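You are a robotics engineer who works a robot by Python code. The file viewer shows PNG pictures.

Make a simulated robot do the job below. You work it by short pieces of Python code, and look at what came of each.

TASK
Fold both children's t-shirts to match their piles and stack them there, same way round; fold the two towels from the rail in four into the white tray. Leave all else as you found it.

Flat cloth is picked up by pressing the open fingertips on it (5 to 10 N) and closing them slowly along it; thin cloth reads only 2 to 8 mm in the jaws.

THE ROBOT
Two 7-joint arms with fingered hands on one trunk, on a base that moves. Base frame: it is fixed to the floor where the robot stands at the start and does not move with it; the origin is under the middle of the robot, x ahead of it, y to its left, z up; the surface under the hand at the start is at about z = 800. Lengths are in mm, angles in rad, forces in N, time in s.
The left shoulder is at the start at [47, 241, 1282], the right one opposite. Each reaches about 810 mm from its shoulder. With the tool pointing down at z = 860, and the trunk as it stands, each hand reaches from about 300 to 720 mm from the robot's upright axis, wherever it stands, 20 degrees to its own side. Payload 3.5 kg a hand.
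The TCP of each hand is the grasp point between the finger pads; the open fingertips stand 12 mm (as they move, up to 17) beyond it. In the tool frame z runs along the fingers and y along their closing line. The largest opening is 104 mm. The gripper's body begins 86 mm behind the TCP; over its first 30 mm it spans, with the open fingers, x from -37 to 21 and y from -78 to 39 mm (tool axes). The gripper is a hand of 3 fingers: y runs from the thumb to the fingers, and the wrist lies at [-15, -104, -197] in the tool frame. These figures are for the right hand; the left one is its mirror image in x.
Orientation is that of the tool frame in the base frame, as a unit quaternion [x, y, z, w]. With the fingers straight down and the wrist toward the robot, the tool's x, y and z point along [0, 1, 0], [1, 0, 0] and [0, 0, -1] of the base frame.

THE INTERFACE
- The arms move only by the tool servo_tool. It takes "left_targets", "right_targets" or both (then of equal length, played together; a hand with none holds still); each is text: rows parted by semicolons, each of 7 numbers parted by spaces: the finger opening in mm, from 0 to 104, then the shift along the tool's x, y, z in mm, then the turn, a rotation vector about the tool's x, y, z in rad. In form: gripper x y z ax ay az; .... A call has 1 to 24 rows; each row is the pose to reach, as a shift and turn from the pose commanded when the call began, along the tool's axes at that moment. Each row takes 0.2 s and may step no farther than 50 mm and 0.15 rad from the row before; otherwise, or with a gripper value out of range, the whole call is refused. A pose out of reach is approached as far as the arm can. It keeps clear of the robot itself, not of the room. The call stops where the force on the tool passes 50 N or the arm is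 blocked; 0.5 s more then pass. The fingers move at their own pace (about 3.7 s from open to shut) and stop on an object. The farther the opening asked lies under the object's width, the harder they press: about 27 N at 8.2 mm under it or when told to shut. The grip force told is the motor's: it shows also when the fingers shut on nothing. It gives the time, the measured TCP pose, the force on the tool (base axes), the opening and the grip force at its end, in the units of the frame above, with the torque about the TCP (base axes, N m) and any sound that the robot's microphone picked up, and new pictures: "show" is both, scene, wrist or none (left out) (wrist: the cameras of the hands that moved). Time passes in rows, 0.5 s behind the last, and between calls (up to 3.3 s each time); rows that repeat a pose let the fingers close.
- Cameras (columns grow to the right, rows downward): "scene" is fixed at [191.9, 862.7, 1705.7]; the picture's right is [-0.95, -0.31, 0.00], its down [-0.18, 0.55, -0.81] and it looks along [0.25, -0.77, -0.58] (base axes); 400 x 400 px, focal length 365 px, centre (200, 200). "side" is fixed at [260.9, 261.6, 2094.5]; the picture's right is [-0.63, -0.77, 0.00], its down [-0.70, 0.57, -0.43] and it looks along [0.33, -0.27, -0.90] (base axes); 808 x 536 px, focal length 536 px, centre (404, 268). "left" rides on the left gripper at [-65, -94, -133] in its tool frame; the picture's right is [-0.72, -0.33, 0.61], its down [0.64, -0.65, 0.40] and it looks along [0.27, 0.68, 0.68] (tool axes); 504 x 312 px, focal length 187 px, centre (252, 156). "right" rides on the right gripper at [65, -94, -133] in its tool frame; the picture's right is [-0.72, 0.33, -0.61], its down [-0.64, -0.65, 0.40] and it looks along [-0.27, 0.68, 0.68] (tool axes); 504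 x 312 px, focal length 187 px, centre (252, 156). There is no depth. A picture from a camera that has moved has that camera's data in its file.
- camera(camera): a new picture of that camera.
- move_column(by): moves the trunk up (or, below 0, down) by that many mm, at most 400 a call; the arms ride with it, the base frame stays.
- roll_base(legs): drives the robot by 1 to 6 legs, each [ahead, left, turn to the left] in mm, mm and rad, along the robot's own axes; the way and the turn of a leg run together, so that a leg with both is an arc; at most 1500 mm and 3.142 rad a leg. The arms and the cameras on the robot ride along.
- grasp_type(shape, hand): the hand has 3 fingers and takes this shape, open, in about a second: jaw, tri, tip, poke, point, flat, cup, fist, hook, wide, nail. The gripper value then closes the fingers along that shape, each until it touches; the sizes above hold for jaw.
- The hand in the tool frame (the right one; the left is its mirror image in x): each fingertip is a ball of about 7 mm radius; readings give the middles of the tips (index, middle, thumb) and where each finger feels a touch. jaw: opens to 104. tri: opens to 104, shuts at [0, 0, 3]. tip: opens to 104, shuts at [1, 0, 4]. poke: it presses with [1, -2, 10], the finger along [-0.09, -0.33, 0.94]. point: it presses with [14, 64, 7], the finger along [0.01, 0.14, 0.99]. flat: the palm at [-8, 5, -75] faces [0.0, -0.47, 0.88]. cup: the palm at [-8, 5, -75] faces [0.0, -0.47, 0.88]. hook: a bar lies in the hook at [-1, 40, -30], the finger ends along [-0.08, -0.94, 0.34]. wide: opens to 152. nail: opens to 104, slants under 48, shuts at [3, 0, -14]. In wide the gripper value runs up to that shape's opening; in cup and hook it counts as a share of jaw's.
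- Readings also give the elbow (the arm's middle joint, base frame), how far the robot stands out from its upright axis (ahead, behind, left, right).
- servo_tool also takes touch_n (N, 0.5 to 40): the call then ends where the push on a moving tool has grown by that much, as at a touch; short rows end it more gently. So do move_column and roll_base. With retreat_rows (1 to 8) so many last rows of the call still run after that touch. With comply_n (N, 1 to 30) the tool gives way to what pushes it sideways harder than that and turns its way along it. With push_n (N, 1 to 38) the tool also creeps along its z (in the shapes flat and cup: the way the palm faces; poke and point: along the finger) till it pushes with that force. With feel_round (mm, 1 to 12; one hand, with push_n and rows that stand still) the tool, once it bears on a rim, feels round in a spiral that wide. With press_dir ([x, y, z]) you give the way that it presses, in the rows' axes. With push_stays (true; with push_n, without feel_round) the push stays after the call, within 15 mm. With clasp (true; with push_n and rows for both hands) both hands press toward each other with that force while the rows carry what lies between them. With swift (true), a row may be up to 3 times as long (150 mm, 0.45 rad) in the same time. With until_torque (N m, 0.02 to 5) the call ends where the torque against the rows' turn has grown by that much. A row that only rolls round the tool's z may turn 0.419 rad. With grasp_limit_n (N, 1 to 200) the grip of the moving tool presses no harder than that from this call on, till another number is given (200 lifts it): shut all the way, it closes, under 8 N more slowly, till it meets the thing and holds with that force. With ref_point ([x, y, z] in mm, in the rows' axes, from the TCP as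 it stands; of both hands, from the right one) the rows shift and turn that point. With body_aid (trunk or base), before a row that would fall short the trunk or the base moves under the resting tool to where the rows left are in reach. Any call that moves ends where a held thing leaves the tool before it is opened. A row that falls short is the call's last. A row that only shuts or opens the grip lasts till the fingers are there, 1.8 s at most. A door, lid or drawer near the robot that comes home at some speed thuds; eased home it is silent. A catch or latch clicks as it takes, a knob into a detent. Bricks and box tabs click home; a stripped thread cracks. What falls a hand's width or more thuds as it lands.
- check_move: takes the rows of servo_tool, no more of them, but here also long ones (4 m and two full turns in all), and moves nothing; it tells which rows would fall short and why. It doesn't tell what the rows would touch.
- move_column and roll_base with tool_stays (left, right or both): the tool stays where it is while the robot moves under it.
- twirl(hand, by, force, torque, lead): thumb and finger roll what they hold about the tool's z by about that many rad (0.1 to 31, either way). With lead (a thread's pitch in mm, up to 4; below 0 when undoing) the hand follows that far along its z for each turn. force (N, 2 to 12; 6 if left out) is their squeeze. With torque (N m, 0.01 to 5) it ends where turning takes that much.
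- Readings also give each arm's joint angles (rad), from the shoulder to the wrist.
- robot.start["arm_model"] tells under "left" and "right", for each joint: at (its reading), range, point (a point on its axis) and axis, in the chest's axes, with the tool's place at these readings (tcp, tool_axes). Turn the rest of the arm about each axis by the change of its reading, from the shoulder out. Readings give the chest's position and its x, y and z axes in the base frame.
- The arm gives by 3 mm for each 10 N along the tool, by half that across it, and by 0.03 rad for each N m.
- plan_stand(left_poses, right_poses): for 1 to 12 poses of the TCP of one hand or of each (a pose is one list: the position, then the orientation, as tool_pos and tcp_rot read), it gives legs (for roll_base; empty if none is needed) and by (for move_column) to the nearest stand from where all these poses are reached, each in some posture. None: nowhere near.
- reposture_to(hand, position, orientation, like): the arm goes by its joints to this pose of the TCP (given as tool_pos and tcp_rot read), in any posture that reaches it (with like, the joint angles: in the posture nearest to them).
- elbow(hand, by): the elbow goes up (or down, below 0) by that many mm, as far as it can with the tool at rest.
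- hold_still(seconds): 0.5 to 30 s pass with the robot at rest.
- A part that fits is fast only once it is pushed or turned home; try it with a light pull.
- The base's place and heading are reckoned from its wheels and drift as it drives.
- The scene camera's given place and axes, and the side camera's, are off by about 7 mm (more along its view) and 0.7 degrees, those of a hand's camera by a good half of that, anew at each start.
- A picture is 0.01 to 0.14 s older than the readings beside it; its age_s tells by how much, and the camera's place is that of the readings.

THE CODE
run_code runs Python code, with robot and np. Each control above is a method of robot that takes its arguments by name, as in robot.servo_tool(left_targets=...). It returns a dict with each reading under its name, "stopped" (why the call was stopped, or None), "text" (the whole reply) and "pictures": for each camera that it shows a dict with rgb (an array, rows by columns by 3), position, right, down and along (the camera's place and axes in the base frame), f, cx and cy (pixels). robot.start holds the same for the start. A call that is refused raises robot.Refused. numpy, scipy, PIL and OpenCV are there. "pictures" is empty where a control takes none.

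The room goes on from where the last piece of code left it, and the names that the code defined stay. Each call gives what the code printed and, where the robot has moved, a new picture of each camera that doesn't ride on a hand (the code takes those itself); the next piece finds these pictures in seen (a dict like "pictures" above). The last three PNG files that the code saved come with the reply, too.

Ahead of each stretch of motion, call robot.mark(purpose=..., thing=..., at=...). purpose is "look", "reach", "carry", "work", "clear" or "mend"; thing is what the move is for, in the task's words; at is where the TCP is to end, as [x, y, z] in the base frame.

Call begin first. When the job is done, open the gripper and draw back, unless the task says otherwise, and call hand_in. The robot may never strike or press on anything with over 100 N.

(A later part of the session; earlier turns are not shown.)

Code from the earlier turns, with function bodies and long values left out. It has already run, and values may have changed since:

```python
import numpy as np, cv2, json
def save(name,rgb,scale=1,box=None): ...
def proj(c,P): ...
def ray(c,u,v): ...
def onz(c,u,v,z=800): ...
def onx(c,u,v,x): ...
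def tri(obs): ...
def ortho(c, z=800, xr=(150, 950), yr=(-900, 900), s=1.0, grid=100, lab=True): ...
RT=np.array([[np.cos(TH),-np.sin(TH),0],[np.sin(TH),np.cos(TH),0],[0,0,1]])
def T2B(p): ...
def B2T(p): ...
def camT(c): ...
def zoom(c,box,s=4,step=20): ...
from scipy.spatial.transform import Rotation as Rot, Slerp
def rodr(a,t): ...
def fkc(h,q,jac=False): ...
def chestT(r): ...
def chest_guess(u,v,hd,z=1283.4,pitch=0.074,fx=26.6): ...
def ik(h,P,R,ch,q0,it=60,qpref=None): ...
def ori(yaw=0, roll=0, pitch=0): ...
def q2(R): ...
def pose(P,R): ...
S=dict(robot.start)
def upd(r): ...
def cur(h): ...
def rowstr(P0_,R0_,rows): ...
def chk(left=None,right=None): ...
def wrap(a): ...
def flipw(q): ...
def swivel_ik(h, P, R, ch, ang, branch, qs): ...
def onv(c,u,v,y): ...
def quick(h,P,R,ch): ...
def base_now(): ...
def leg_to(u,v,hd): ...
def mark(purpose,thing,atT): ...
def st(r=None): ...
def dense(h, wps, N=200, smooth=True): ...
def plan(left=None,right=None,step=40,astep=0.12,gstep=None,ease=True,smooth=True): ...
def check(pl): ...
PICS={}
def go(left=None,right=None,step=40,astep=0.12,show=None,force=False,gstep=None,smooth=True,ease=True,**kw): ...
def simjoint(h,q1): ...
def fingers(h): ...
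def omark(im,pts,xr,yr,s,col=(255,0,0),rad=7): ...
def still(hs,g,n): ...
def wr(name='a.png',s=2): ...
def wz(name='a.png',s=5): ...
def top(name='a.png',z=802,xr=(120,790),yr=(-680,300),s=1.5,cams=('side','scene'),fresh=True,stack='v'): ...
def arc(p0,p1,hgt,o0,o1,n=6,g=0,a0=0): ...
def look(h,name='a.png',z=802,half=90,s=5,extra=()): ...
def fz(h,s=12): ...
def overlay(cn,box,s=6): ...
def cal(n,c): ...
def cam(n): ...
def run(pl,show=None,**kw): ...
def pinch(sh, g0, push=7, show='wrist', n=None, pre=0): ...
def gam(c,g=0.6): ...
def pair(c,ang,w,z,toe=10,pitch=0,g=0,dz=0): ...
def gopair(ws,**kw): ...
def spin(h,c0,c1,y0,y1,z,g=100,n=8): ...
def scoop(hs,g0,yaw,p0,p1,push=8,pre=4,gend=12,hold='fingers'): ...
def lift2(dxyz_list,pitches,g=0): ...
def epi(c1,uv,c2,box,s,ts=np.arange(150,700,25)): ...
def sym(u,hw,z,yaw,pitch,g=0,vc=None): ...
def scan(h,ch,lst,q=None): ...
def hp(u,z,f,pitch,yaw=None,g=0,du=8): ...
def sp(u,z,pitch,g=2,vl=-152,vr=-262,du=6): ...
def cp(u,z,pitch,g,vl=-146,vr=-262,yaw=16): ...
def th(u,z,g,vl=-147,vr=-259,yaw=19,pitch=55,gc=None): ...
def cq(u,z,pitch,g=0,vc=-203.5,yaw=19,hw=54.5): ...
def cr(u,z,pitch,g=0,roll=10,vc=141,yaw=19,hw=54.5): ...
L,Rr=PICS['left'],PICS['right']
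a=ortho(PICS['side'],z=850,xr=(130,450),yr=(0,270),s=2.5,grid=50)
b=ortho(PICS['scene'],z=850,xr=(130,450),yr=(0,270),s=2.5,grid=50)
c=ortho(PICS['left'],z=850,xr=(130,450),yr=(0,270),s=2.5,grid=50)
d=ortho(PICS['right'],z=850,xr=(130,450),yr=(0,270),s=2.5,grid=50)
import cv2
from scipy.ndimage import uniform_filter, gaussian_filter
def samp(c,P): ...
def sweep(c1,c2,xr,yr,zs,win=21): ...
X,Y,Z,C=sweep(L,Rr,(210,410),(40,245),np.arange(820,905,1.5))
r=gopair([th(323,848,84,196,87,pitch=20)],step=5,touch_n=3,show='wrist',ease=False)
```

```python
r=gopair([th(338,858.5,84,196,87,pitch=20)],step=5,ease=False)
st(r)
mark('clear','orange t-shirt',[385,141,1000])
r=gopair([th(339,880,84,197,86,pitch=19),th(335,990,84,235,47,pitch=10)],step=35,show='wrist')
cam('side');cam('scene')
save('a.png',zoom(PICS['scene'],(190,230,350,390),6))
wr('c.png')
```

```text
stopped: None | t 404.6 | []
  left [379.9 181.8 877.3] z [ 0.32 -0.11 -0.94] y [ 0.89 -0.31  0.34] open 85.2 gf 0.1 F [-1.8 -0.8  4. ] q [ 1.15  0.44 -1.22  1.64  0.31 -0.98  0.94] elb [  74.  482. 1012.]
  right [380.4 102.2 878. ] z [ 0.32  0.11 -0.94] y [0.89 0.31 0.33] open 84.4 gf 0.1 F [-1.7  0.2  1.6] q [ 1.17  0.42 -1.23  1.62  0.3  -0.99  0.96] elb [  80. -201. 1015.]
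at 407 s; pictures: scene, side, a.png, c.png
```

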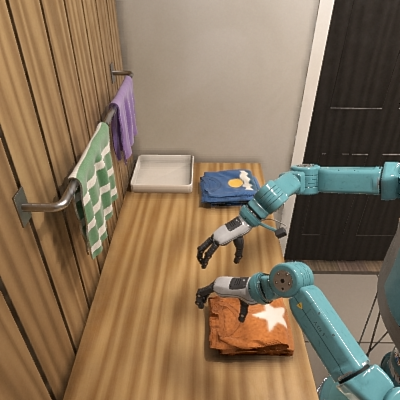

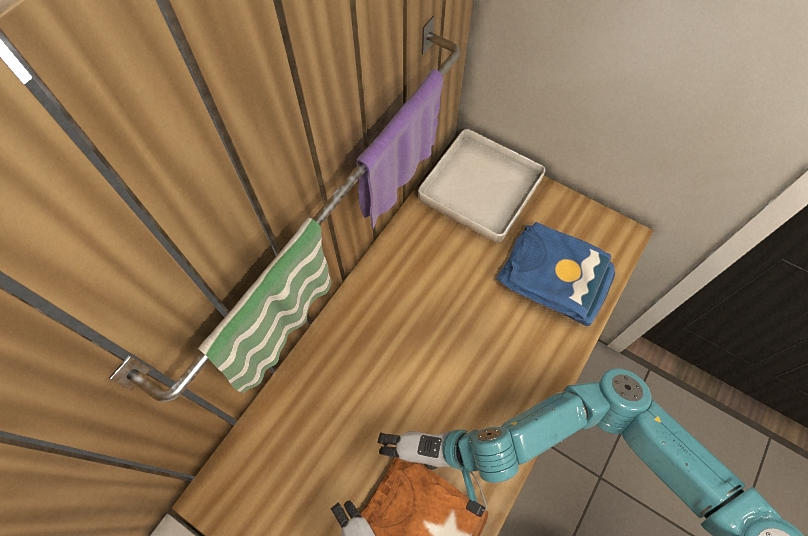

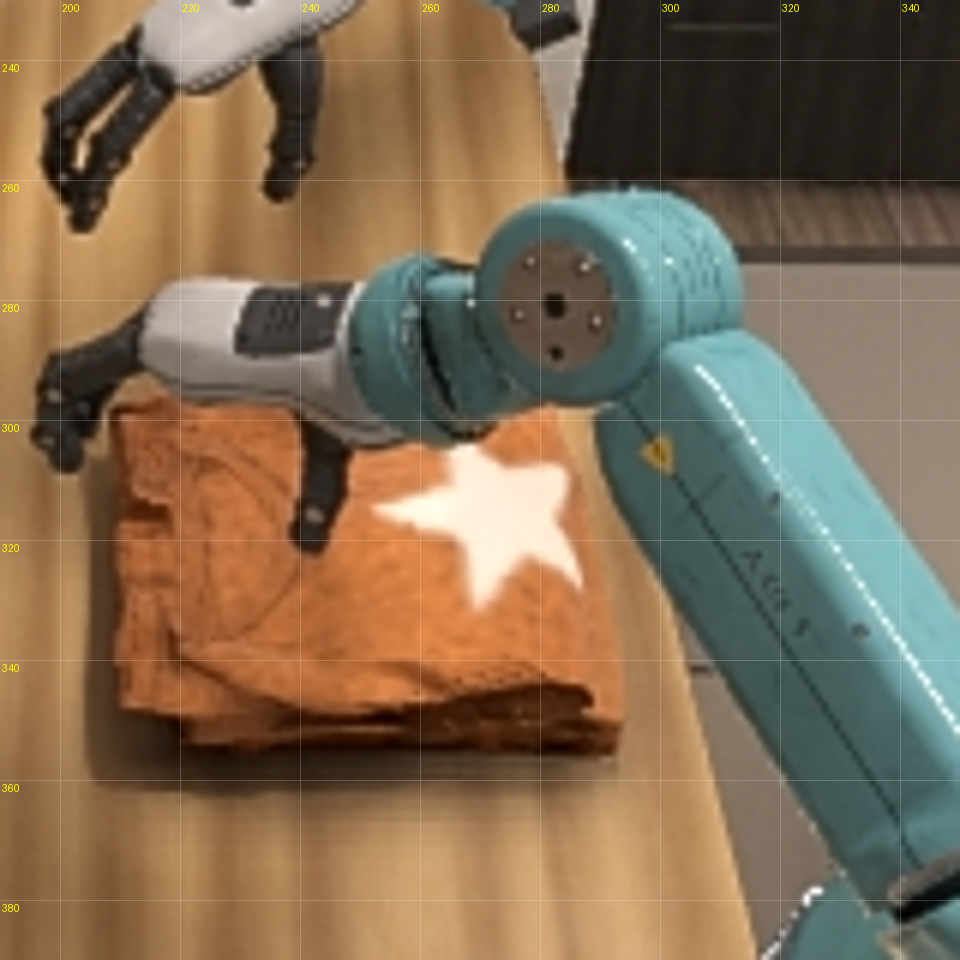

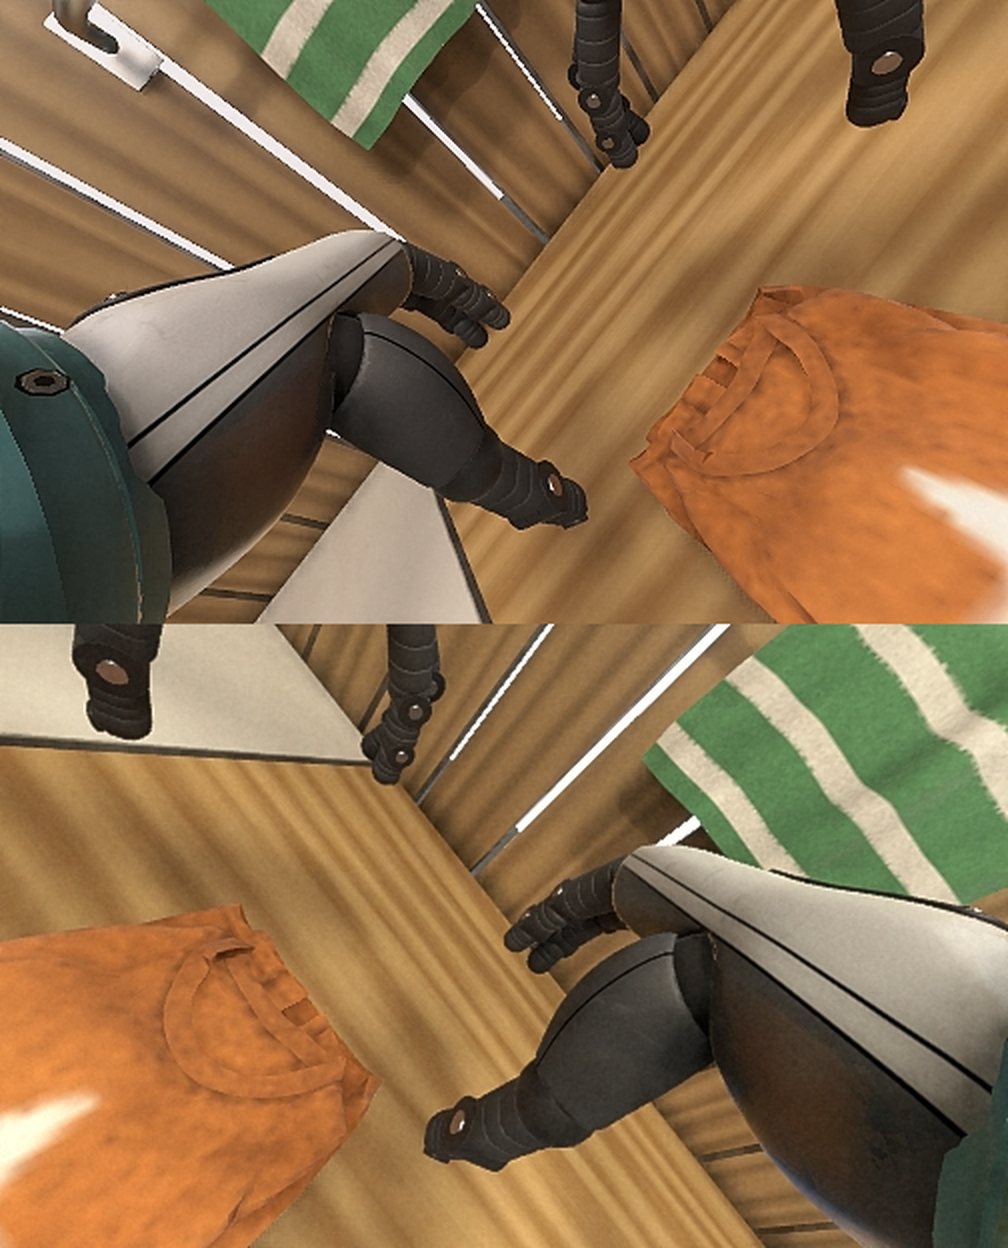

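```python
L,Rr=PICS['left'],PICS['right']
print('star tip',tri([(L,450.5,233.5),(Rr,49,238)]))
print('far left corner',tri([(L,314,231),(Rr,120.5,140.5)]))
print('far right corner',tri([(L,380,144),(Rr,190.5,228)]))
a=ortho(PICS['side'],z=850,xr=(130,450),yr=(0,270),s=2.5,grid=50)
b=ortho(PICS['scene'],z=850,xr=(130,450),yr=(0,270),s=2.5,grid=50)
c=ortho(PICS['left'],z=850,xr=(130,450),yr=(0,270),s=2.5,grid=50)
d=ortho(PICS['right'],z=850,xr=(130,450),yr=(0,270),s=2.5,grid=50)
save('a.png',np.vstack([np.hstack([a,b]),np.hstack([c,d])]))
save('b.png',zoom(PICS['side'],(170,40,570,420),3.5))
save('c.png',zoom(PICS['scene'],(0,50,220,280),5))
```

```text
star tip (array([287.4, 141.7, 876.2]), array([2.7, 2.7]))
far left corner (array([401.1, 224.9, 855.2]), array([1.2, 1.2]))
far right corner (array([406.9,  62.8, 848.4]), array([1., 1.]))
at 407 s; pictures: a.png, b.png, c.png
```

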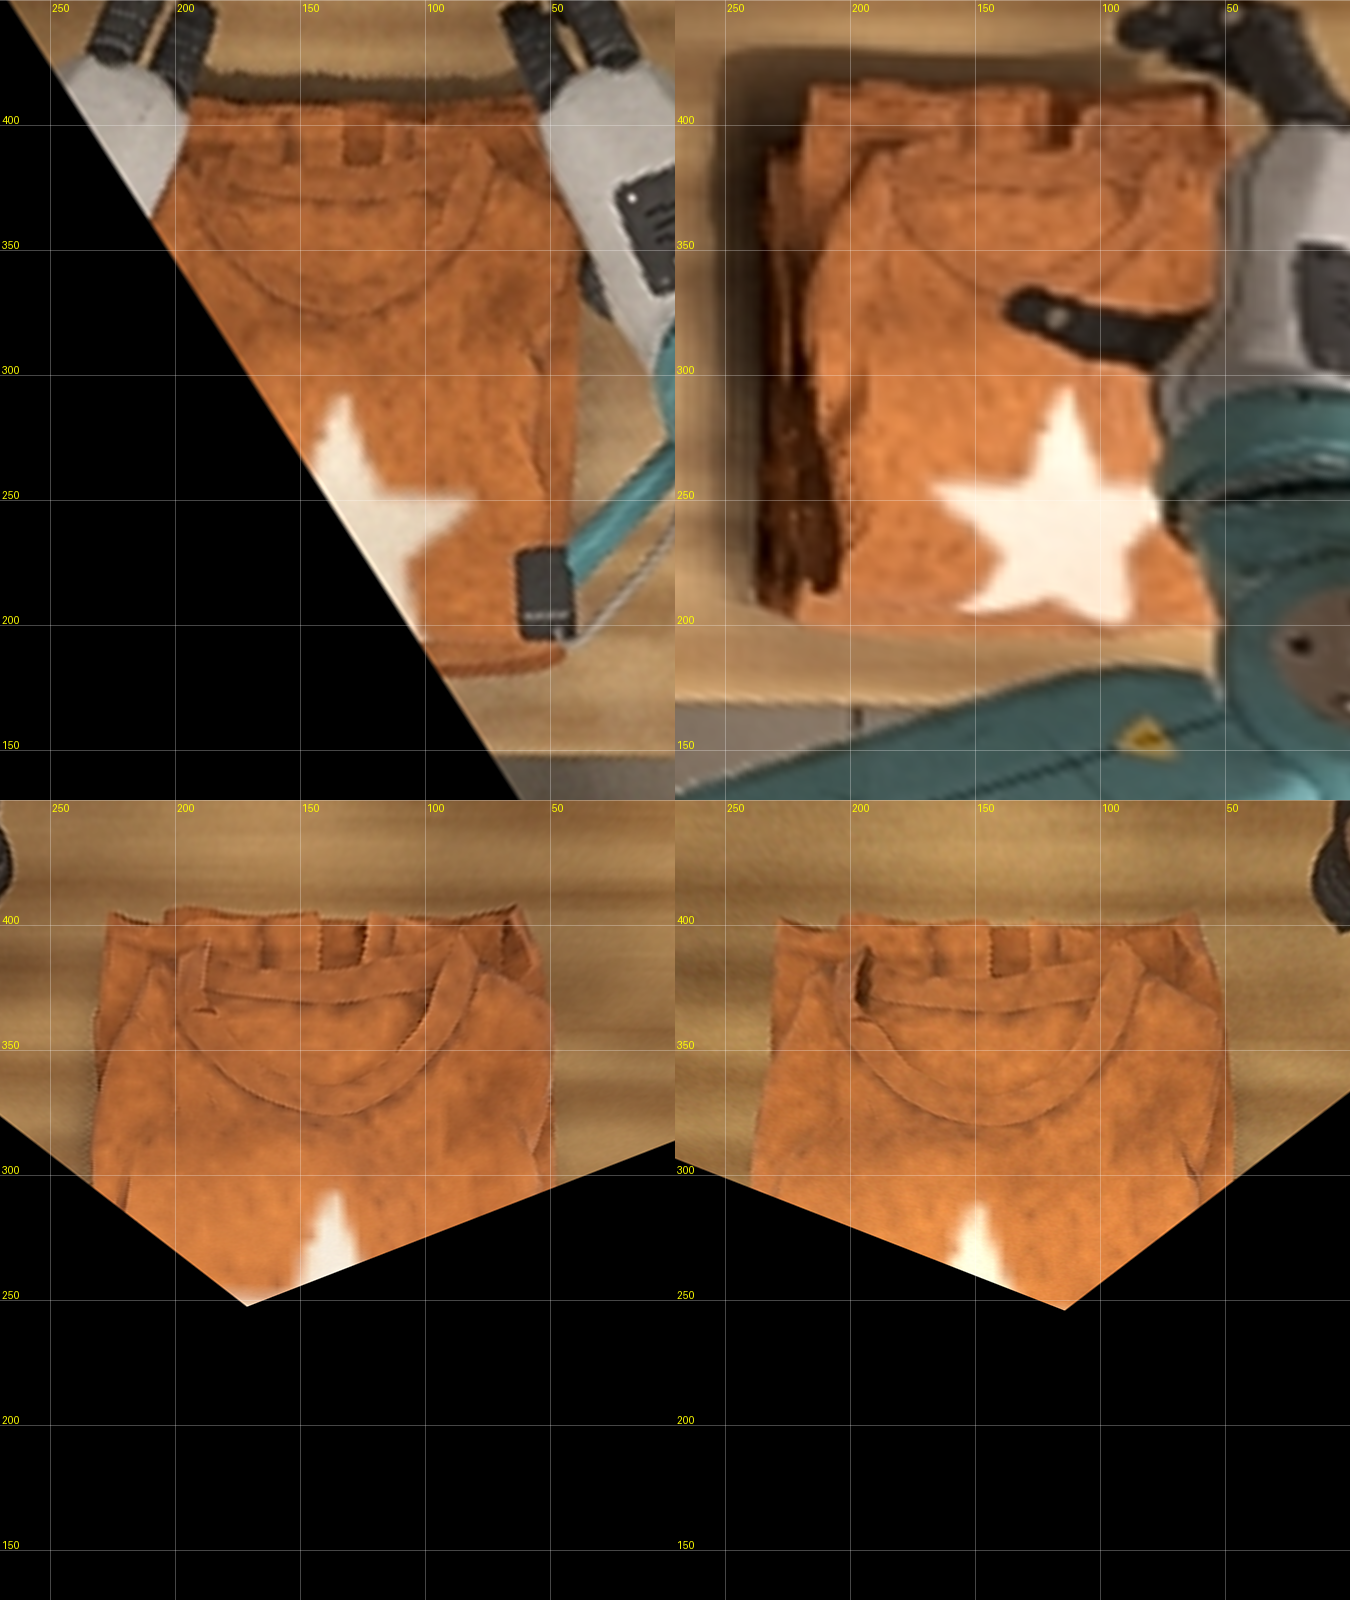

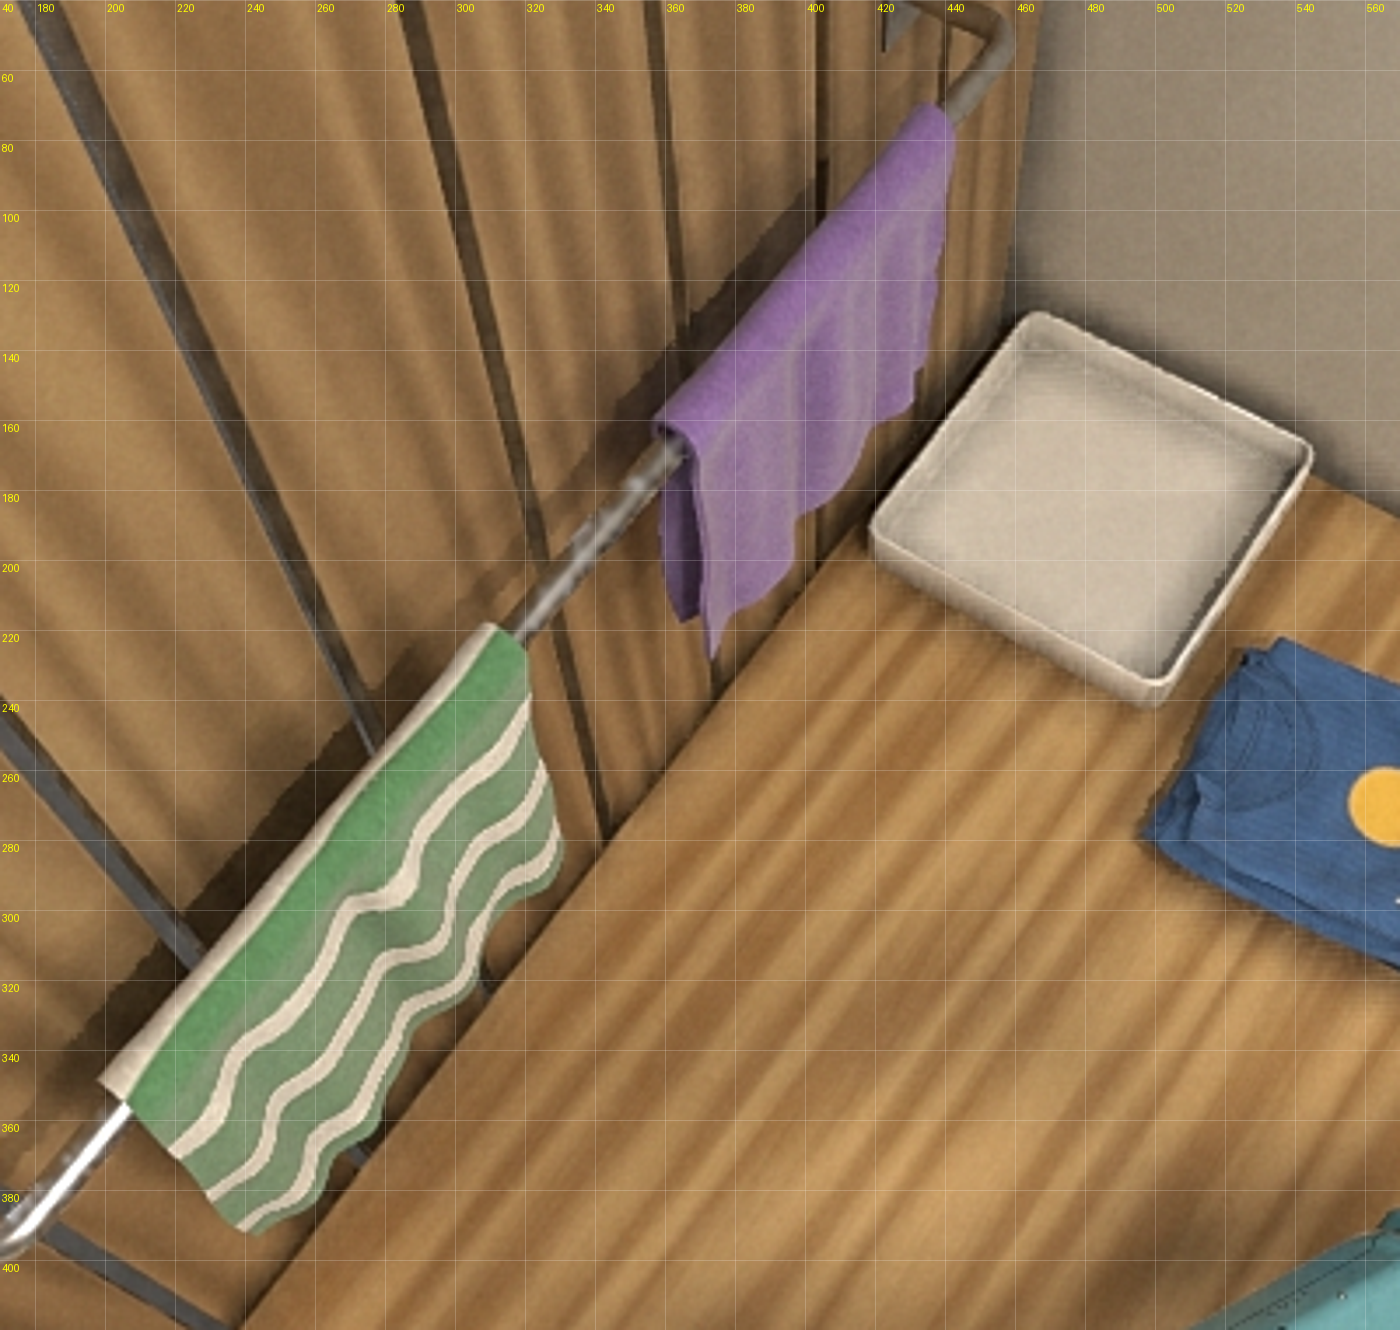

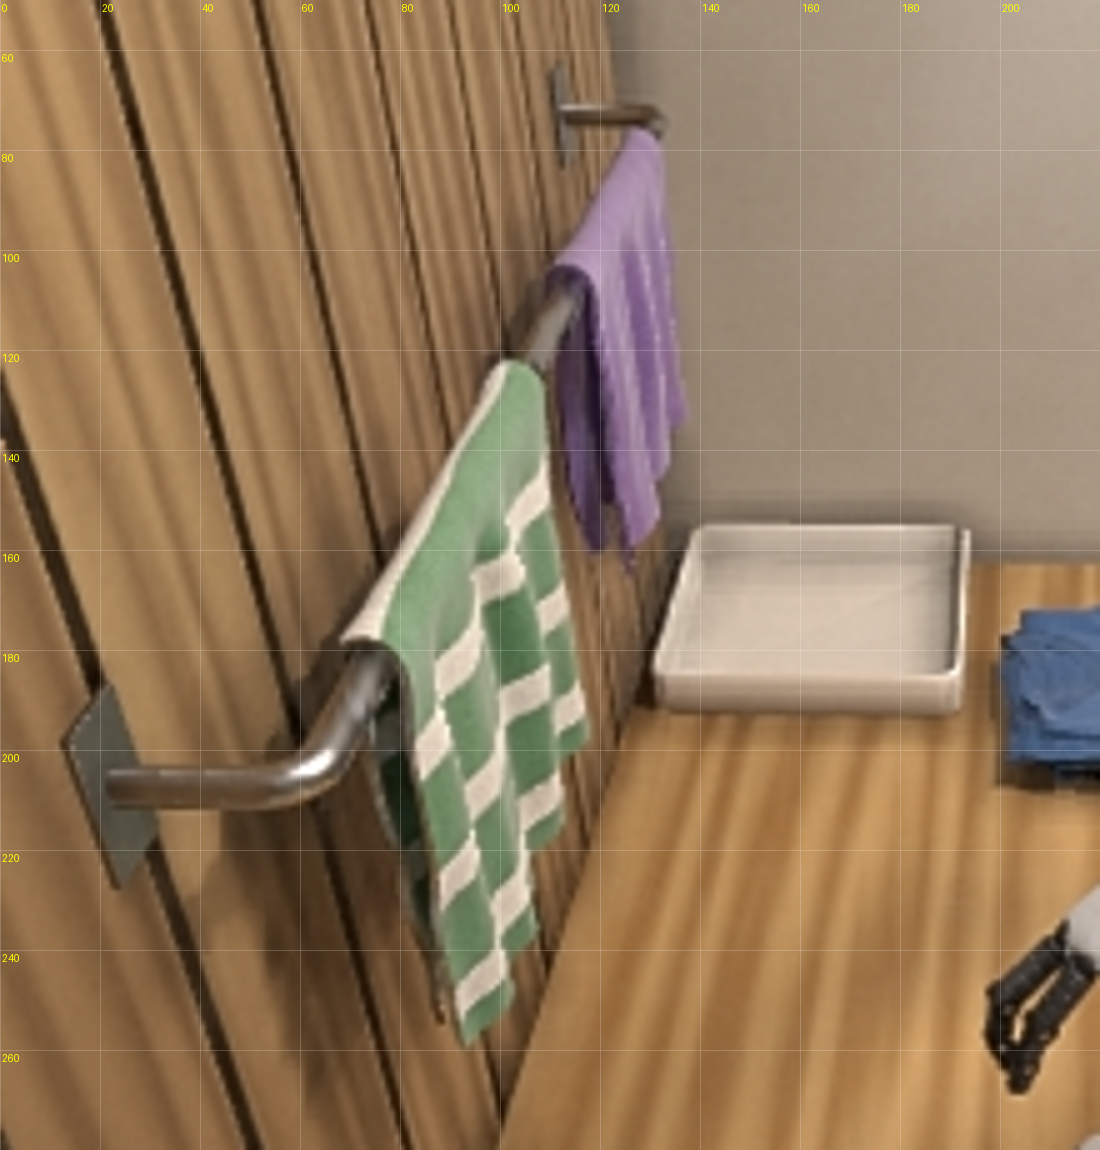

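```python
sd,sc=PICS['side'],PICS['scene']
print('green FL bottom',tri([(L,184.5,75),(Rr,321.5,66.5)]),tri([(sd,241,393),(sc,93,259)]))
print('green FR bottom',tri([(sd,330,287),(sc,116,200)]))
print('green top L',tri([(sd,203,351),(sc,73,177.5)]),'top R',tri([(sd,313,220),(sc,103,122)]))
print('purple top L',tri([(sd,361,161),(sc,113,103)]),'top R',tri([(sd,437,70),(sc,128,76)]))
print('purple FL',tri([(sd,373,228),(sc,125.5,165)]),'BL',tri([(sd,365,218),(sc,119,160)]),'FR',tri([(sd,430,155),(sc,137,134)]))
print('green BL on v=133',onv(sc,88,254,133),onv(sc,93,259,133))
for a,b in [((417.5,190),(131,185)),((501,236),(191.5,185.5)),((545,168),(194,155)),((466,128),(139,155))]: print('tray',tri([(sd,*a),(sc,*b)]))
print({k:S[k] for k in S if k not in('pictures','text')})
print(robot.start['arm_model']['right'])
```

```text
green FL bottom (array([ 686.1,  147.4, 1090.6]), array([3.5, 3.5])) (array([ 697.9,  138.3, 1091.3]), array([2.1, 2.1]))
green FR bottom (array([ 694.3, -133.8, 1068.5]), array([0.5, 0.5]))
green top L (array([ 705.6,  126.6, 1311. ]), array([2.4, 2.4])) top R (array([ 701.5, -146.5, 1313.8]), array([2.4, 2.4]))
purple top L (array([ 703.3, -292.9, 1310.8]), array([2.7, 2.7])) top R (array([ 699.9, -554.1, 1312.3]), array([3.6, 3.6]))
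purple FL (array([ 685.9, -284.9, 1102.2]), array([0.2, 0.2])) BL (array([ 706.6, -288.1, 1119.5]), array([1., 1.])) FR (array([ 679.8, -511.5, 1107.1]), array([1.7, 1.7]))
green BL on v=133 [ 707.09  133.   1101.74] [ 697.97  133.   1085.38]
tray (array([ 741.9, -575.7,  835.2]), array([3.3, 3.3]))
tray (array([ 476.6, -571.2,  835.3]), array([2., 2.]))
tray (array([ 470.6, -825.9,  848. ]), array([4.9, 4.9]))
tray (array([ 738. , -838.5,  839.8]), array([0.2, 0.2]))
{'stopped': None, 'clock': 406.6, 'left_tool_pos': [293.4, 327.1, 1000.2], 'left_tcp_rot': [0.71, 0.699, 0.063, 0.065], 'left_force': [-0.1, -0.6, 0.3], 'left_ft_torque': [0.07, 0.04, 0.04], 'left_opening': 87.3, 'left_finger_force': 0.0, 'left_shape': 'jaw', 'left_fingertips': [[-6.1, 49.0, 3.4], [10.8, 49.0, 4.0], [-0.5, -48.8, 4.5]], 'left_joint angles': [1.443, 0.496, -1.11, 1.66, 0.789, -1.265, 0.724], 'left_elbow': [-59.0, 505.0, 1092.0], 'right_tool_pos': [342.8, 176.6, 999.8], 'right_tcp_rot': [0.446, 0.89, 0.082, 0.036], 'right_force': [-0.3, 0.1, -0.7], 'right_ft_torque': [0.02, -0.09, -0.02], 'right_opening': 83.3, 'right_finger_force': 0.0, 'right_shape': 'jaw', 'right_fingertips': [[5.6, 49.1, 3.9], [-12.1, 48.3, 3.4], [-1.3, -49.3, 3.3]], 'right_joint angles': [1.45, 0.476, -1.119, 1.649, 0.782, -1.272, 0.745], 'right_elbow': [167.0, -176.0, 1092.0], 'trunk travel left (down, up)': [-257.0, 497.0], 'robot x, y, heading': [-275.4, 53.7, 0.319], 'stands out': [700.0, 240.0, 440.0, 430.0], 'chest position': [-220.7, 71.6, 1162.8], 'chest axes': [[0.9374, 0.307, -0.1646], [-0.3113, 0.9503, 0.0], [0.1564, 0.0513, 0.9864]], 'arm_model': {'left': {'at': [2.35585, 0.71244, -1.44531, 2.0382, 1.69175, -1.69786, 1.33762], 'range': [[-1.15192, 2.96706], [-0.40143, 2.56563], [-2.56563, 2.56563], [0.03491,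 2.51327], [-2.86234, 2.86234], [-2.00713, 2.00713], [-3.00197, 3.00197]], 'point': [[20.0, 173.5, 0.0], [20.0, 240.5, 0.0], [68.4, 299.7, 48.4], [192.1, 416.1, 177.0], [218.6, 337.2, 219.9], [235.5, 154.5, 266.7], [271.7, 154.5, 225.3]], 'axis': [[0.0, -1.0, 0.0], [-0.7068, 0.0, 0.7074], [-0.5353, -0.6537, -0.5349], [0.7592, -0.0948, -0.644], [-0.0894, 0.9648, -0.2473], [-0.7317, -0.2321, -0.6409], [-0.659, 0.0004, 0.7522]], 'slides': [False, False, False, False, False, False, False], 'tcp': [354.2, 139.3, 77.7], 'tool_axes': [[-0.0005, 1.0, -0.001], [0.9973, 0.0005, 0.0736], [0.0736, -0.0009, -0.9973]]}, 'right': {'at': [2.31326, 0.67701, -1.44321, 1.33867, -1.58825, 1.71234, -2.47907], 'range': [[-1.15192, 2.96706], [-0.40143, 2.56563], [-2.56563, 2.56563], [0.03491, 2.51327], [-2.86234, 2.86234], [-2.00713, 2.00713], [-3.00197, 3.00197]], 'point': [[20.0, -173.5, 0.0], [20.0, -240.5, 0.0], [72.0, -297.2, 47.7], [203.9, -407.3, 173.7], [261.5, -375.7, 240.4], [355.0, -260.6, 358.0], [391.3, -260.6, 316.7]], 'axis': [[0.0, -1.0, 0.0], [0.6761, 0.0, -0.7368], [0.5743, -0.6265, 0.527], [-0.7294, -0.0991, 0.6769], [0.494, 0.6082, 0.6213], [-0.4605, 0.7892, -0.4064], [0.6604, -0.0013, -0.7509]], 'slides': [False, False, False, False, False, False, False], 'tcp': [474.1, -245.7, 169.2], 'tool_axes': [[0.0018, 1.0, -0.0001], [0.9971, -0.0018, 0.0756], [0.0756, -0.0003, -0.9971]]}}, "left joints allow a turn about the tool's z of": [1.571, -2.094], "right joints allow a turn about the tool's z of": [1.92, -1.571], 'left_mean force': [1.91, -0.53, 3.62], 'right_mean force': [-0.72, 0.51, 2.48], 'right_still pressing with': 7, 'right hand out of reach, approached as far as the arm can': 'row 6 (row 6: the arm is stretched; short by 0.0 mm and 0.0 rad)', 'right_touch': [None, None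, [4.1, -17.2, 12.9]], 'stopped in row 4 (left hand)': 'the held thing left the tool; the commanded pose is now the measured one', 'stopped in row 6 (right hand)': "the force on the tool changed by as much as was asked; the commanded pose now lies on the row's line, as far along as the tool got"}
{'at': [2.31326, 0.67701, -1.44321, 1.33867, -1.58825, 1.71234, -2.47907], 'range': [[-1.15192, 2.96706], [-0.40143, 2.56563], [-2.56563, 2.56563], [0.03491, 2.51327], [-2.86234, 2.86234], [-2.00713, 2.00713], [-3.00197, 3.00197]], 'point': [[20.0, -173.5, 0.0], [20.0, -240.5, 0.0], [72.0, -297.2, 47.7], [203.9, -407.3, 173.7], [261.5, -375.7, 240.4], [355.0, -260.6, 358.0], [391.3, -260.6, 316.7]], 'axis': [[0.0, -1.0, 0.0], [0.6761, 0.0, -0.7368], [0.5743, -0.6265, 0.527], [-0.7294, -0.0991, 0.6769], [0.494, 0.6082, 0.6213], [-0.4605, 0.7892, -0.4064], [0.6604, -0.0013, -0.7509]], 'slides': [False, False, False, False, False, False, False], 'tcp': [474.1, -245.7, 169.2], 'tool_axes': [[0.0018, 1.0, -0.0001], [0.9971, -0.0018, 0.0756], [0.0756, -0.0003, -0.9971]]}
at 407 s; pictures: none, as the robot has not moved
```

```python
qL=np.array(S['left_joint angles']);qR=np.array(S['right_joint angles'])
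def pr(c,ang,hw,z,pitch,g=0,toe=0,roll=0):
    # pair centred at c=(u,v), facing ang (deg)
    a=np.radians(ang); n=np.array([-np.sin(a),np.cos(a)])
    return (g,[*(np.array(c)+n*hw),z],ori(ang-toe,-roll,pitch)),(g,[*(np.array(c)-n*hw),z],ori(ang+toe,roll,pitch))
def scanp(ch,ws,q=None):
    q=dict(left=qL.copy(),right=qR.copy()) if q is None else q
    for w in ws:
        for h,(g,P,R) in zip(('left','right'),w):
            q[h],e,a,pts=ik(h,P,R,ch,q[h]); print('  ',h[0],np.round(P),q[h].round(2),'err',round(e,1),round(a,3),'elb',pts[3].round(),'wr',pts[5].round(),'d',round(np.linalg.norm(pts[5]-pts[1])))
    return q
print('rail default trunk'); 
q=scanp(chest_guess(-70,0,0),[pr((600,0),0,113,1200,35),pr((650,0),0,113,1380,35),pr((705,0),0,113,1298,35),pr((560,0),0,113,1430,35),pr((500,0),0,113,1300,25)])
print('rail low trunk'); 
q=scanp(chest_guess(-70,0,0,1164,.163,62.3),[pr((600,0),0,113,1200,35),pr((705,0),0,113,1298,35),pr((560,0),0,113,1430,35)])
print('lay -45, base hd -20')
q=scanp(chest_guess(-85,0,np.radians(-20)),[pr((480,-260),-45,113,1040,15),pr((400,-180),-45,113,930,20),pr((320,-100),-45,113,830,25)])
print('pinch +45, base hd +15')
q=scanp(chest_guess(-85,-420,np.radians(15),1164,.163,62.3),[pr((400,-180),45,97,820,0),pr((400,-180),45,97,980,10)])
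print('tray')
for hd in(-10,-15,-20):
  print(hd);q=scanp(chest_guess(-75,-420,np.radians(hd),1164,.163,62.3),[pr((675,-697),-10,97,945,35,toe=10),pr((550,-697),-10,97,835,20,toe=10)])
```

```text
rail default trunk
   l [ 600.  113. 1200.] [ 1.38  0.46 -1.14  1.63  0.25 -1.24  1.09] err 0.0 0.0 elb [ 252.  350. 1220.] wr [ 401.  128. 1302.] d 440
   r [ 600. -113. 1200.] [ 1.39  0.46 -1.14  1.63  0.25 -1.24  1.1 ] err 0.0 0.0 elb [ 252. -351. 1221.] wr [ 401. -128. 1302.] d 440
   l [ 650.  113. 1380.] [ 1.8   0.24 -1.08  1.08  0.57 -1.18  0.77] err 0.0 0.0 elb [ 270.  289. 1342.] wr [ 451.  128. 1482.] d 527
   r [ 650. -113. 1380.] [ 1.8   0.24 -1.08  1.08  0.58 -1.17  0.77] err 0.0 0.0 elb [ 269. -289. 1342.] wr [ 451. -128. 1482.] d 527
   l [ 705.  113. 1298.] [ 1.69  0.15 -1.12  0.83  0.5  -0.92  0.77] err 0.0 0.0 elb [ 278.  261. 1309.] wr [ 506.  128. 1400.] d 554
   r [ 705. -113. 1298.] [ 1.69  0.16 -1.13  0.83  0.5  -0.92  0.77] err 0.0 0.0 elb [ 278. -261. 1309.] wr [ 506. -128. 1400.] d 554
   l [ 560.  113. 1430.] [ 1.94  0.4  -1.14  1.45  0.72 -1.43  0.92] err 0.0 0.0 elb [ 248.  333. 1378.] wr [ 361.  128. 1532.] d 472
   r [ 560. -113. 1430.] [ 1.95  0.4  -1.15  1.45  0.73 -1.43  0.92] err 0.0 0.0 elb [ 248. -333. 1379.] wr [ 361. -128. 1532.] d 472
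   l [ 500.  113. 1300.] [ 1.9   0.58 -1.37  1.86  0.84 -1.5   1.23] err 0.0 0.0 elb [ 235.  382. 1354.] wr [ 322.  128. 1435.] d 394
   r [ 500. -113. 1300.] [ 1.9   0.58 -1.37  1.86  0.84 -1.5   1.23] err 0.0 0.0 elb [ 235. -382. 1355.] wr [ 322. -128. 1435.] d 394
rail low trunk
   l [ 600.  113. 1200.] [ 1.77  0.48 -1.14  1.69  0.52 -1.42  1.05] err 0.0 0.0 elb [ 291.  356. 1182.] wr [ 401.  128. 1302.] d 429
   r [ 600. -113. 1200.] [ 1.77  0.48 -1.15  1.69  0.52 -1.41  1.05] err 0.0 0.0 elb [ 291. -356. 1183.] wr [ 401. -128. 1302.] d 429
   l [ 705.  113. 1298.] [ 2.02  0.12 -1.1   0.76  0.68 -1.07  0.63] err 0.0 0.0 elb [ 299.  252. 1258.] wr [ 506.  128. 1400.] d 560
   r [ 705. -113. 1298.] [ 2.02  0.12 -1.11  0.76  0.68 -1.07  0.64] err 0.0 0.0 elb [ 298. -252. 1259.] wr [ 506. -128. 1400.] d 560
   l [ 560.  113. 1430.] [ 2.3   0.26 -1.09  1.12  0.87 -1.5   0.72] err 0.0 0.0 elb [ 256.  294. 1333.] wr [ 361.  128. 1532.] d 522
   r [ 560. -113. 1430.] [ 2.3   0.26 -1.09  1.12  0.87 -1.5   0.72] err 0.0 0.0 elb [ 256. -294. 1333.] wr [ 361. -128. 1532.] d 522
lay -45, base hd -20
   l [ 560. -180. 1040.] [ 1.27  0.32 -1.18  1.22  0.76 -0.85  0.49] err 0.0 0.0 elb [ 326.  181. 1184.] wr [ 463.  -62. 1203.] d 508
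   r [ 400. -340. 1040.] [ 1.27  0.48 -1.35  1.77  0.34 -1.71  1.55] err 0.0 0.0 elb [  84. -440. 1184.] wr [ 282. -243. 1203.] d 413
   l [ 480. -100.  930.] [ 0.85  0.61 -1.15  1.68  0.29 -0.72  0.81] err 0.0 0.0 elb [ 273.  288. 1103.] wr [ 373.   28. 1080.] d 430
   r [ 320. -260.  930.] [ 0.78  0.36 -1.33  1.9  -0.23 -1.85  1.6 ] err 0.0 0.0 elb [  33. -383. 1064.] wr [ 192. -153. 1080.] d 385
   l [400. -20. 830.] [ 0.31  0.73 -0.95  1.78 -0.3  -0.46  1.07] err 0.0 0.0 elb [ 172.  357. 1052.] wr [285. 116. 965.] d 411
   r [ 240. -180.  830.] [ 0.11  0.09 -1.09  1.69 -1.01 -1.56  1.51] err 0.0 0.0 elb [-103. -253.  980.] wr [104. -65. 965.] d 429
pinch +45, base hd +15
   l [ 331. -111.  820.] [ 1.12  0.7  -1.37  2.07  0.43 -1.75  1.76] err 0.0 0.0 elb [  86.   55. 1022.] wr [ 247. -175. 1017.] d 346
   r [ 469. -249.  820.] [ 1.23  0.22 -1.31  1.4   0.68 -1.08  0.67] err 0.0 0.0 elb [ 324. -601. 1021.] wr [ 405. -333. 1017.] d 481
   l [ 331. -111.  980.] [ 1.93  0.68 -1.8   2.29  0.91 -1.82  2.08] err 0.0 0.0 elb [ 128.   61. 1203.] wr [ 224. -198. 1156.] d 294
   r [ 469. -249.  980.] [ 1.47  0.33 -1.25  1.7   0.77 -1.23  0.8 ] err 0.0 0.0 elb [ 351. -627. 1092.] wr [ 382. -356. 1156.] d 426
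tray
-10
   l [ 692. -601.  945.] [ 1.42 -0.19 -1.22  0.52 -0.   -0.55  1.17] err 0.0 0.0 elb [ 309. -328. 1080.] wr [ 510. -519. 1047.] d 575
   r [ 658. -793.  945.] [ 1.26  0.55 -1.03  1.09  0.51 -0.42  0.62] err 0.0 0.0 elb [ 183. -849. 1050.] wr [ 459. -808. 1047.] d 526
   l [ 567. -601.  835.] [ 1.18 -0.03 -1.28  1.08  0.07 -0.98  1.16] err 0.0 0.0 elb [ 296. -279. 1008.] wr [ 416. -531.  985.] d 527
   r [ 533. -793.  835.] [ 0.97  0.79 -1.01  1.52  0.47 -0.65  0.73] err 0.0 0.0 elb [ 104. -896. 1014.] wr [ 368. -808.  985.] d 461
-15
   l [ 692. -601.  945.] [ 1.35  0.03 -1.17  0.84 -0.03 -0.71  1.16] err 0.0 0.0 elb [ 336. -300. 1058.] wr [ 510. -519. 1047.] d 553
   r [ 658. -793.  945.] [ 1.33  0.38 -1.09  0.91  0.61 -0.36  0.5 ] err 0.0 0.0 elb [ 181. -830. 1059.] wr [ 459. -808. 1047.] d 547
   l [ 567. -601.  835.] [ 1.12  0.1  -1.22  1.23  0.03 -1.06  1.16] err 0.0 0.0 elb [ 312. -271.  995.] wr [ 416. -531.  985.] d 507
   r [ 533. -793.  835.] [ 1.04  0.64 -1.04  1.41  0.51 -0.64  0.63] err 0.0 0.0 elb [  99. -883. 1008.] wr [ 368. -808.  985.] d 480
-20
   l [ 692. -601.  945.] [ 1.29  0.2  -1.12  1.04 -0.04 -0.81  1.15] err 0.0 0.0 elb [ 356. -286. 1043.] wr [ 510. -519. 1047.] d 532
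   r [ 658. -793.  945.] [ 1.42  0.19 -1.2   0.66  0.86 -0.26  0.29] err 0.0 0.0 elb [ 181. -802. 1076.] wr [ 459. -808. 1047.] d 567
   l [ 567. -601.  835.] [ 1.07  0.23 -1.15  1.37  0.01 -1.12  1.16] err 0.0 0.0 elb [ 327. -265.  984.] wr [ 416. -531.  985.] d 486
   r [ 533. -793.  835.] [ 1.11  0.5  -1.09  1.28  0.56 -0.62  0.55] err 0.0 0.0 elb [  95. -869. 1009.] wr [ 368. -808.  985.] d 499
at 407 s; pictures: none, as the robot has not moved
```

```python
def pose7(w): 
    g,P,R=w; return [float(x) for x in T2B(P)]+[float(x) for x in Rot.from_matrix(RT@R).as_quat()]
def ps(ws):
    r=robot.plan_stand(left_poses=[pose7(w[0]) for w in ws],right_poses=[pose7(w[1]) for w in ws])
    print(r['text'][:400]); 
    u,v,h=base_now()
    for a,l,t in (r.get('legs') or []):
        k=(np.sin(t/2)/(t/2)) if abs(t)>1e-6 else 1
        d=rodr([0,0,1],h+t/2)@np.array([a,l,0])*k; u+=d[0];v+=d[1];h+=t
    print('  ->',round(u),round(v),round(np.degrees(h)),r.get('by'))
ps([pr((705,0),0,113,1298,40)])
ps([pr((740,-200),0,113,820,0)])
ps([pr((740,-200),0,113,820,-20)])
def pt(c,ang,hw,z,pitch,yl,yr,g=0,rl=0,rr=0):
    a=np.radians(ang); n=np.array([-np.sin(a),np.cos(a)])
    return (g,[*(np.array(c)+n*hw),z],ori(yl,rl,pitch)),(g,[*(np.array(c)-n*hw),z],ori(yr,rr,pitch))
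ps([pt((660,-697),0,95,945,40,-22,-18),pt((535,-697),0,95,835,15,-22,-18)])
for b in[(-75,-370,-18),(-90,-370,-16),(-75,-350,-20)]:
  for zc,pc,fx in[(1164,.163,62.3),(1084,.222,86)]:
    print(b,zc);q=scanp(chest_guess(b[0],b[1],np.radians(b[2]),zc,pc,fx),[pt((660,-697),0,95,945,40,-25,-18),pt((535,-697),0,95,835,10,-25,-18)])
```

```text
legs: [[300.0, -225.0, 0.0]]
by: 0.0
  -> 56 -87 0 0.0
legs: [[300.0, -300.0, 0.0]]
by: 0.0
  -> 56 -162 0 0.0
legs: None
by: None
  -> -245 136 0 None
legs: [[225.0, -675.0, 0.0]]
by: 0.0
  -> -17 -538 0 0.0
(-75, -370, -18) 1164
   l [ 660. -602.  945.] [ 1.27  0.06 -1.15  0.98 -0.21 -0.73  1.26] err 0.0 0.0 elb [ 337. -260. 1036.] wr [ 479. -501. 1029.] d 539
   r [ 660. -792.  945.] [ 1.29  0.22 -0.99  0.78 -0.13 -0.48  1.12] err 0.0 0.0 elb [ 180. -751. 1047.] wr [ 459. -742. 1029.] d 559
   l [ 535. -602.  835.] [ 1.21  0.03 -1.24  1.14  0.29 -1.12  1.04] err 0.0 0.0 elb [ 325. -266. 1018.] wr [ 417. -530. 1011.] d 520
   r [ 535. -792.  835.] [ 1.19  0.49 -1.1   1.18  0.53 -0.9   0.78] err 0.0 0.0 elb [ 125. -813. 1029.] wr [ 400. -764. 1011.] d 514
(-75, -370, -18) 1084
   l [ 660. -602.  945.] [ 1.43  0.15 -1.15  1.26 -0.02 -0.95  1.13] err 0.0 0.0 elb [ 378. -244.  983.] wr [ 479. -501. 1029.] d 503
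   r [ 660. -792.  945.] [ 1.42  0.37 -1.01  1.12  0.1  -0.74  0.98] err 0.0 0.0 elb [ 187. -797.  988.] wr [ 459. -742. 1029.] d 522
   l [ 535. -602.  835.] [ 1.4   0.11 -1.25  1.39  0.42 -1.34  1.08] err 0.0 0.0 elb [ 371. -257.  973.] wr [ 417. -530. 1011.] d 482
   r [ 535. -792.  835.] [ 1.34  0.6  -1.08  1.45  0.61 -1.13  0.8 ] err 0.0 0.0 elb [ 135. -849.  977.] wr [ 400. -764. 1011.] d 473
(-90, -370, -16) 1164
   l [ 660. -602.  945.] [ 1.32 -0.04 -1.16  0.78 -0.21 -0.61  1.28] err 0.0 0.0 elb [ 313. -277. 1051.] wr [ 479. -501. 1029.] d 559
   r [ 660. -792.  945.] [ 1.31  0.22 -0.98  0.7  -0.14 -0.44  1.13] err 0.0 0.0 elb [ 180. -742. 1053.] wr [ 459. -742. 1029.] d 565
   l [ 535. -602.  835.] [ 1.25 -0.04 -1.26  0.99  0.33 -1.03  1.  ] err 0.0 0.0 elb [ 304. -275. 1030.] wr [ 417. -530. 1011.] d 538
   r [ 535. -792.  835.] [ 1.2   0.5  -1.09  1.14  0.54 -0.89  0.76] err 0.0 0.0 elb [ 124. -809. 1031.] wr [ 400. -764. 1011.] d 520
(-90, -370, -16) 1084
   l [ 660. -602.  945.] [ 1.47  0.07 -1.16  1.11  0.   -0.86  1.12] err 0.0 0.0 elb [ 356. -252.  993.] wr [ 479. -501. 1029.] d 524
   r [ 660. -792.  945.] [ 1.43  0.38 -1.    1.07  0.1  -0.71  0.98] err 0.0 0.0 elb [ 186. -792.  991.] wr [ 459. -742. 1029.] d 528
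   l [ 535. -602.  835.] [ 1.43  0.04 -1.27  1.27  0.45 -1.27  1.04] err 0.0 0.0 elb [ 349. -261.  981.] wr [ 417. -530. 1011.] d 501
   r [ 535. -792.  835.] [ 1.34  0.62 -1.06  1.41  0.61 -1.11  0.79] err 0.0 0.0 elb [ 134. -844.  978.] wr [ 400. -764. 1011.] d 479
(-75, -350, -20) 1164
   l [ 660. -602.  945.] [ 1.28  0.05 -1.15  0.94 -0.22 -0.74  1.28] err 0.0 0.0 elb [ 341. -258. 1039.] wr [ 479. -501. 1029.] d 543
   r [ 660. -792.  945.] [ 1.34  0.14 -0.99  0.59 -0.11 -0.36  1.09] err 0.0 0.0 elb [ 182. -719. 1061.] wr [ 459. -742. 1029.] d 572
   l [ 535. -602.  835.] [ 1.22  0.01 -1.23  1.09  0.28 -1.12  1.05] err 0.0 0.0 elb [ 328. -265. 1020.] wr [ 417. -530. 1011.] d 526
   r [ 535. -792.  835.] [ 1.23  0.45 -1.13  1.08  0.59 -0.84  0.7 ] err 0.0 0.0 elb [ 122. -791. 1036.] wr [ 400. -764. 1011.] d 528
(-75, -350, -20) 1084
   l [ 660. -602.  945.] [ 1.44  0.15 -1.15  1.23 -0.03 -0.97  1.15] err 0.0 0.0 elb [ 383. -242.  986.] wr [ 479. -501. 1029.] d 507
   r [ 660. -792.  945.] [ 1.45  0.32 -1.01  1.01  0.13 -0.66  0.93] err 0.0 0.0 elb [ 183. -775.  994.] wr [ 459. -742. 1029.] d 535
   l [ 535. -602.  835.] [ 1.41  0.09 -1.25  1.35  0.41 -1.34  1.09] err 0.0 0.0 elb [ 374. -256.  974.] wr [ 417. -530. 1011.] d 488
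   r [ 535. -792.  835.] [ 1.36  0.56 -1.08  1.36  0.64 -1.08  0.74] err 0.0 0.0 elb [ 129. -828.  980.] wr [ 400. -764. 1011.] d 487
at 407 s; pictures: scene, side
```

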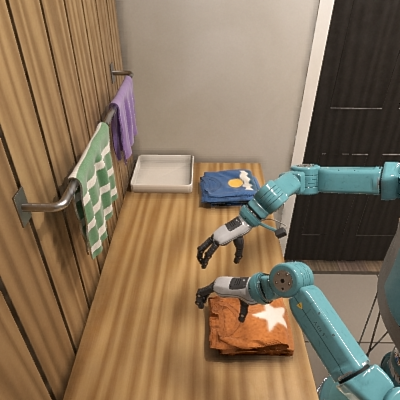

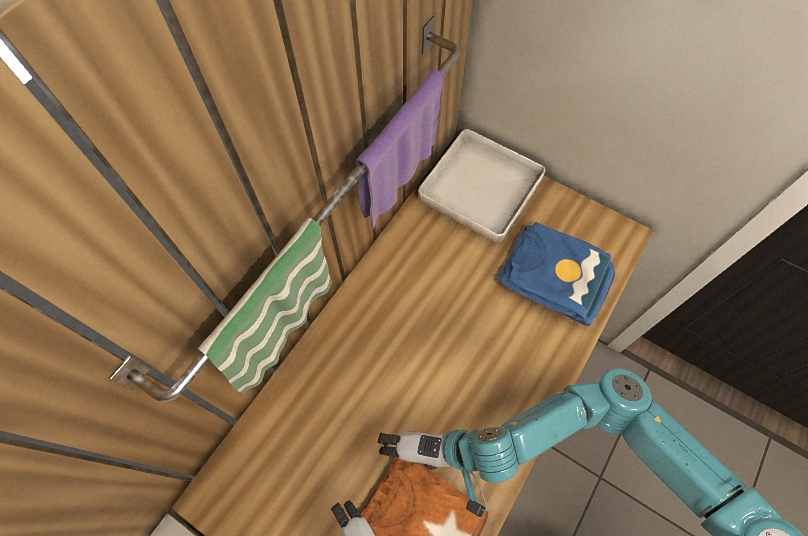

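```python
mark('reach','green towel',[705,-2,1298])
r=gopair([pr((410,136),0,100,1150,22,g=70,toe=10),pr((484,136),0,113,1375,40,g=52)],step=45,gstep=6)
st(r)
r=upd(robot.roll_base(legs=[leg_to(-92,-2,0)]))
st(r); print(base_now(), r['stands out'])
for n in ['side','scene','left','right']: cam(n)
wr('c.png')
```

```text
stopped: None | t 409.1 | []
  left [ 482.7  249.5 1375.5] z [ 0.64 -0.   -0.77] y [ 0.77 -0.    0.64] open 51.5 gf 0.0 F [ 0.8 -0.1  2.4] q [ 2.08  0.15 -0.96  0.9   0.59 -1.2   0.61] elb [ 110.  399. 1278.]
  right [ 483.8   25.3 1375.4] z [ 0.64 -0.   -0.77] y [0.77 0.01 0.64] open 52.0 gf 0.2 F [-0.7  0.2  0.5] q [ 2.1   0.15 -0.99  0.89  0.61 -1.2   0.62] elb [ 109. -124. 1281.]
stopped: None | t 411.0 | []
  left [ 636.5  109.4 1374.3] z [ 0.64 -0.   -0.76] y [ 0.76 -0.01  0.64] open 51.6 gf 0.0 F [ 1.  -0.3  2.9] q [ 2.08  0.15 -0.96  0.9   0.58 -1.2   0.62] elb [ 263.  260. 1277.]
  right [ 636.5 -115.  1374.4] z [ 0.64 -0.   -0.77] y [0.77 0.01 0.64] open 51.7 gf 0.0 F [-0.2 -0.4  0.7] q [ 2.09  0.15 -0.99  0.9   0.61 -1.2   0.62] elb [ 261. -265. 1280.]
(np.float64(-97.27863490093777), np.float64(-3.6162400100174494), np.float64(0.005840734641020695)) [770.0, 240.0, 340.0, 340.0]
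at 411 s; pictures: scene, side, c.png
```

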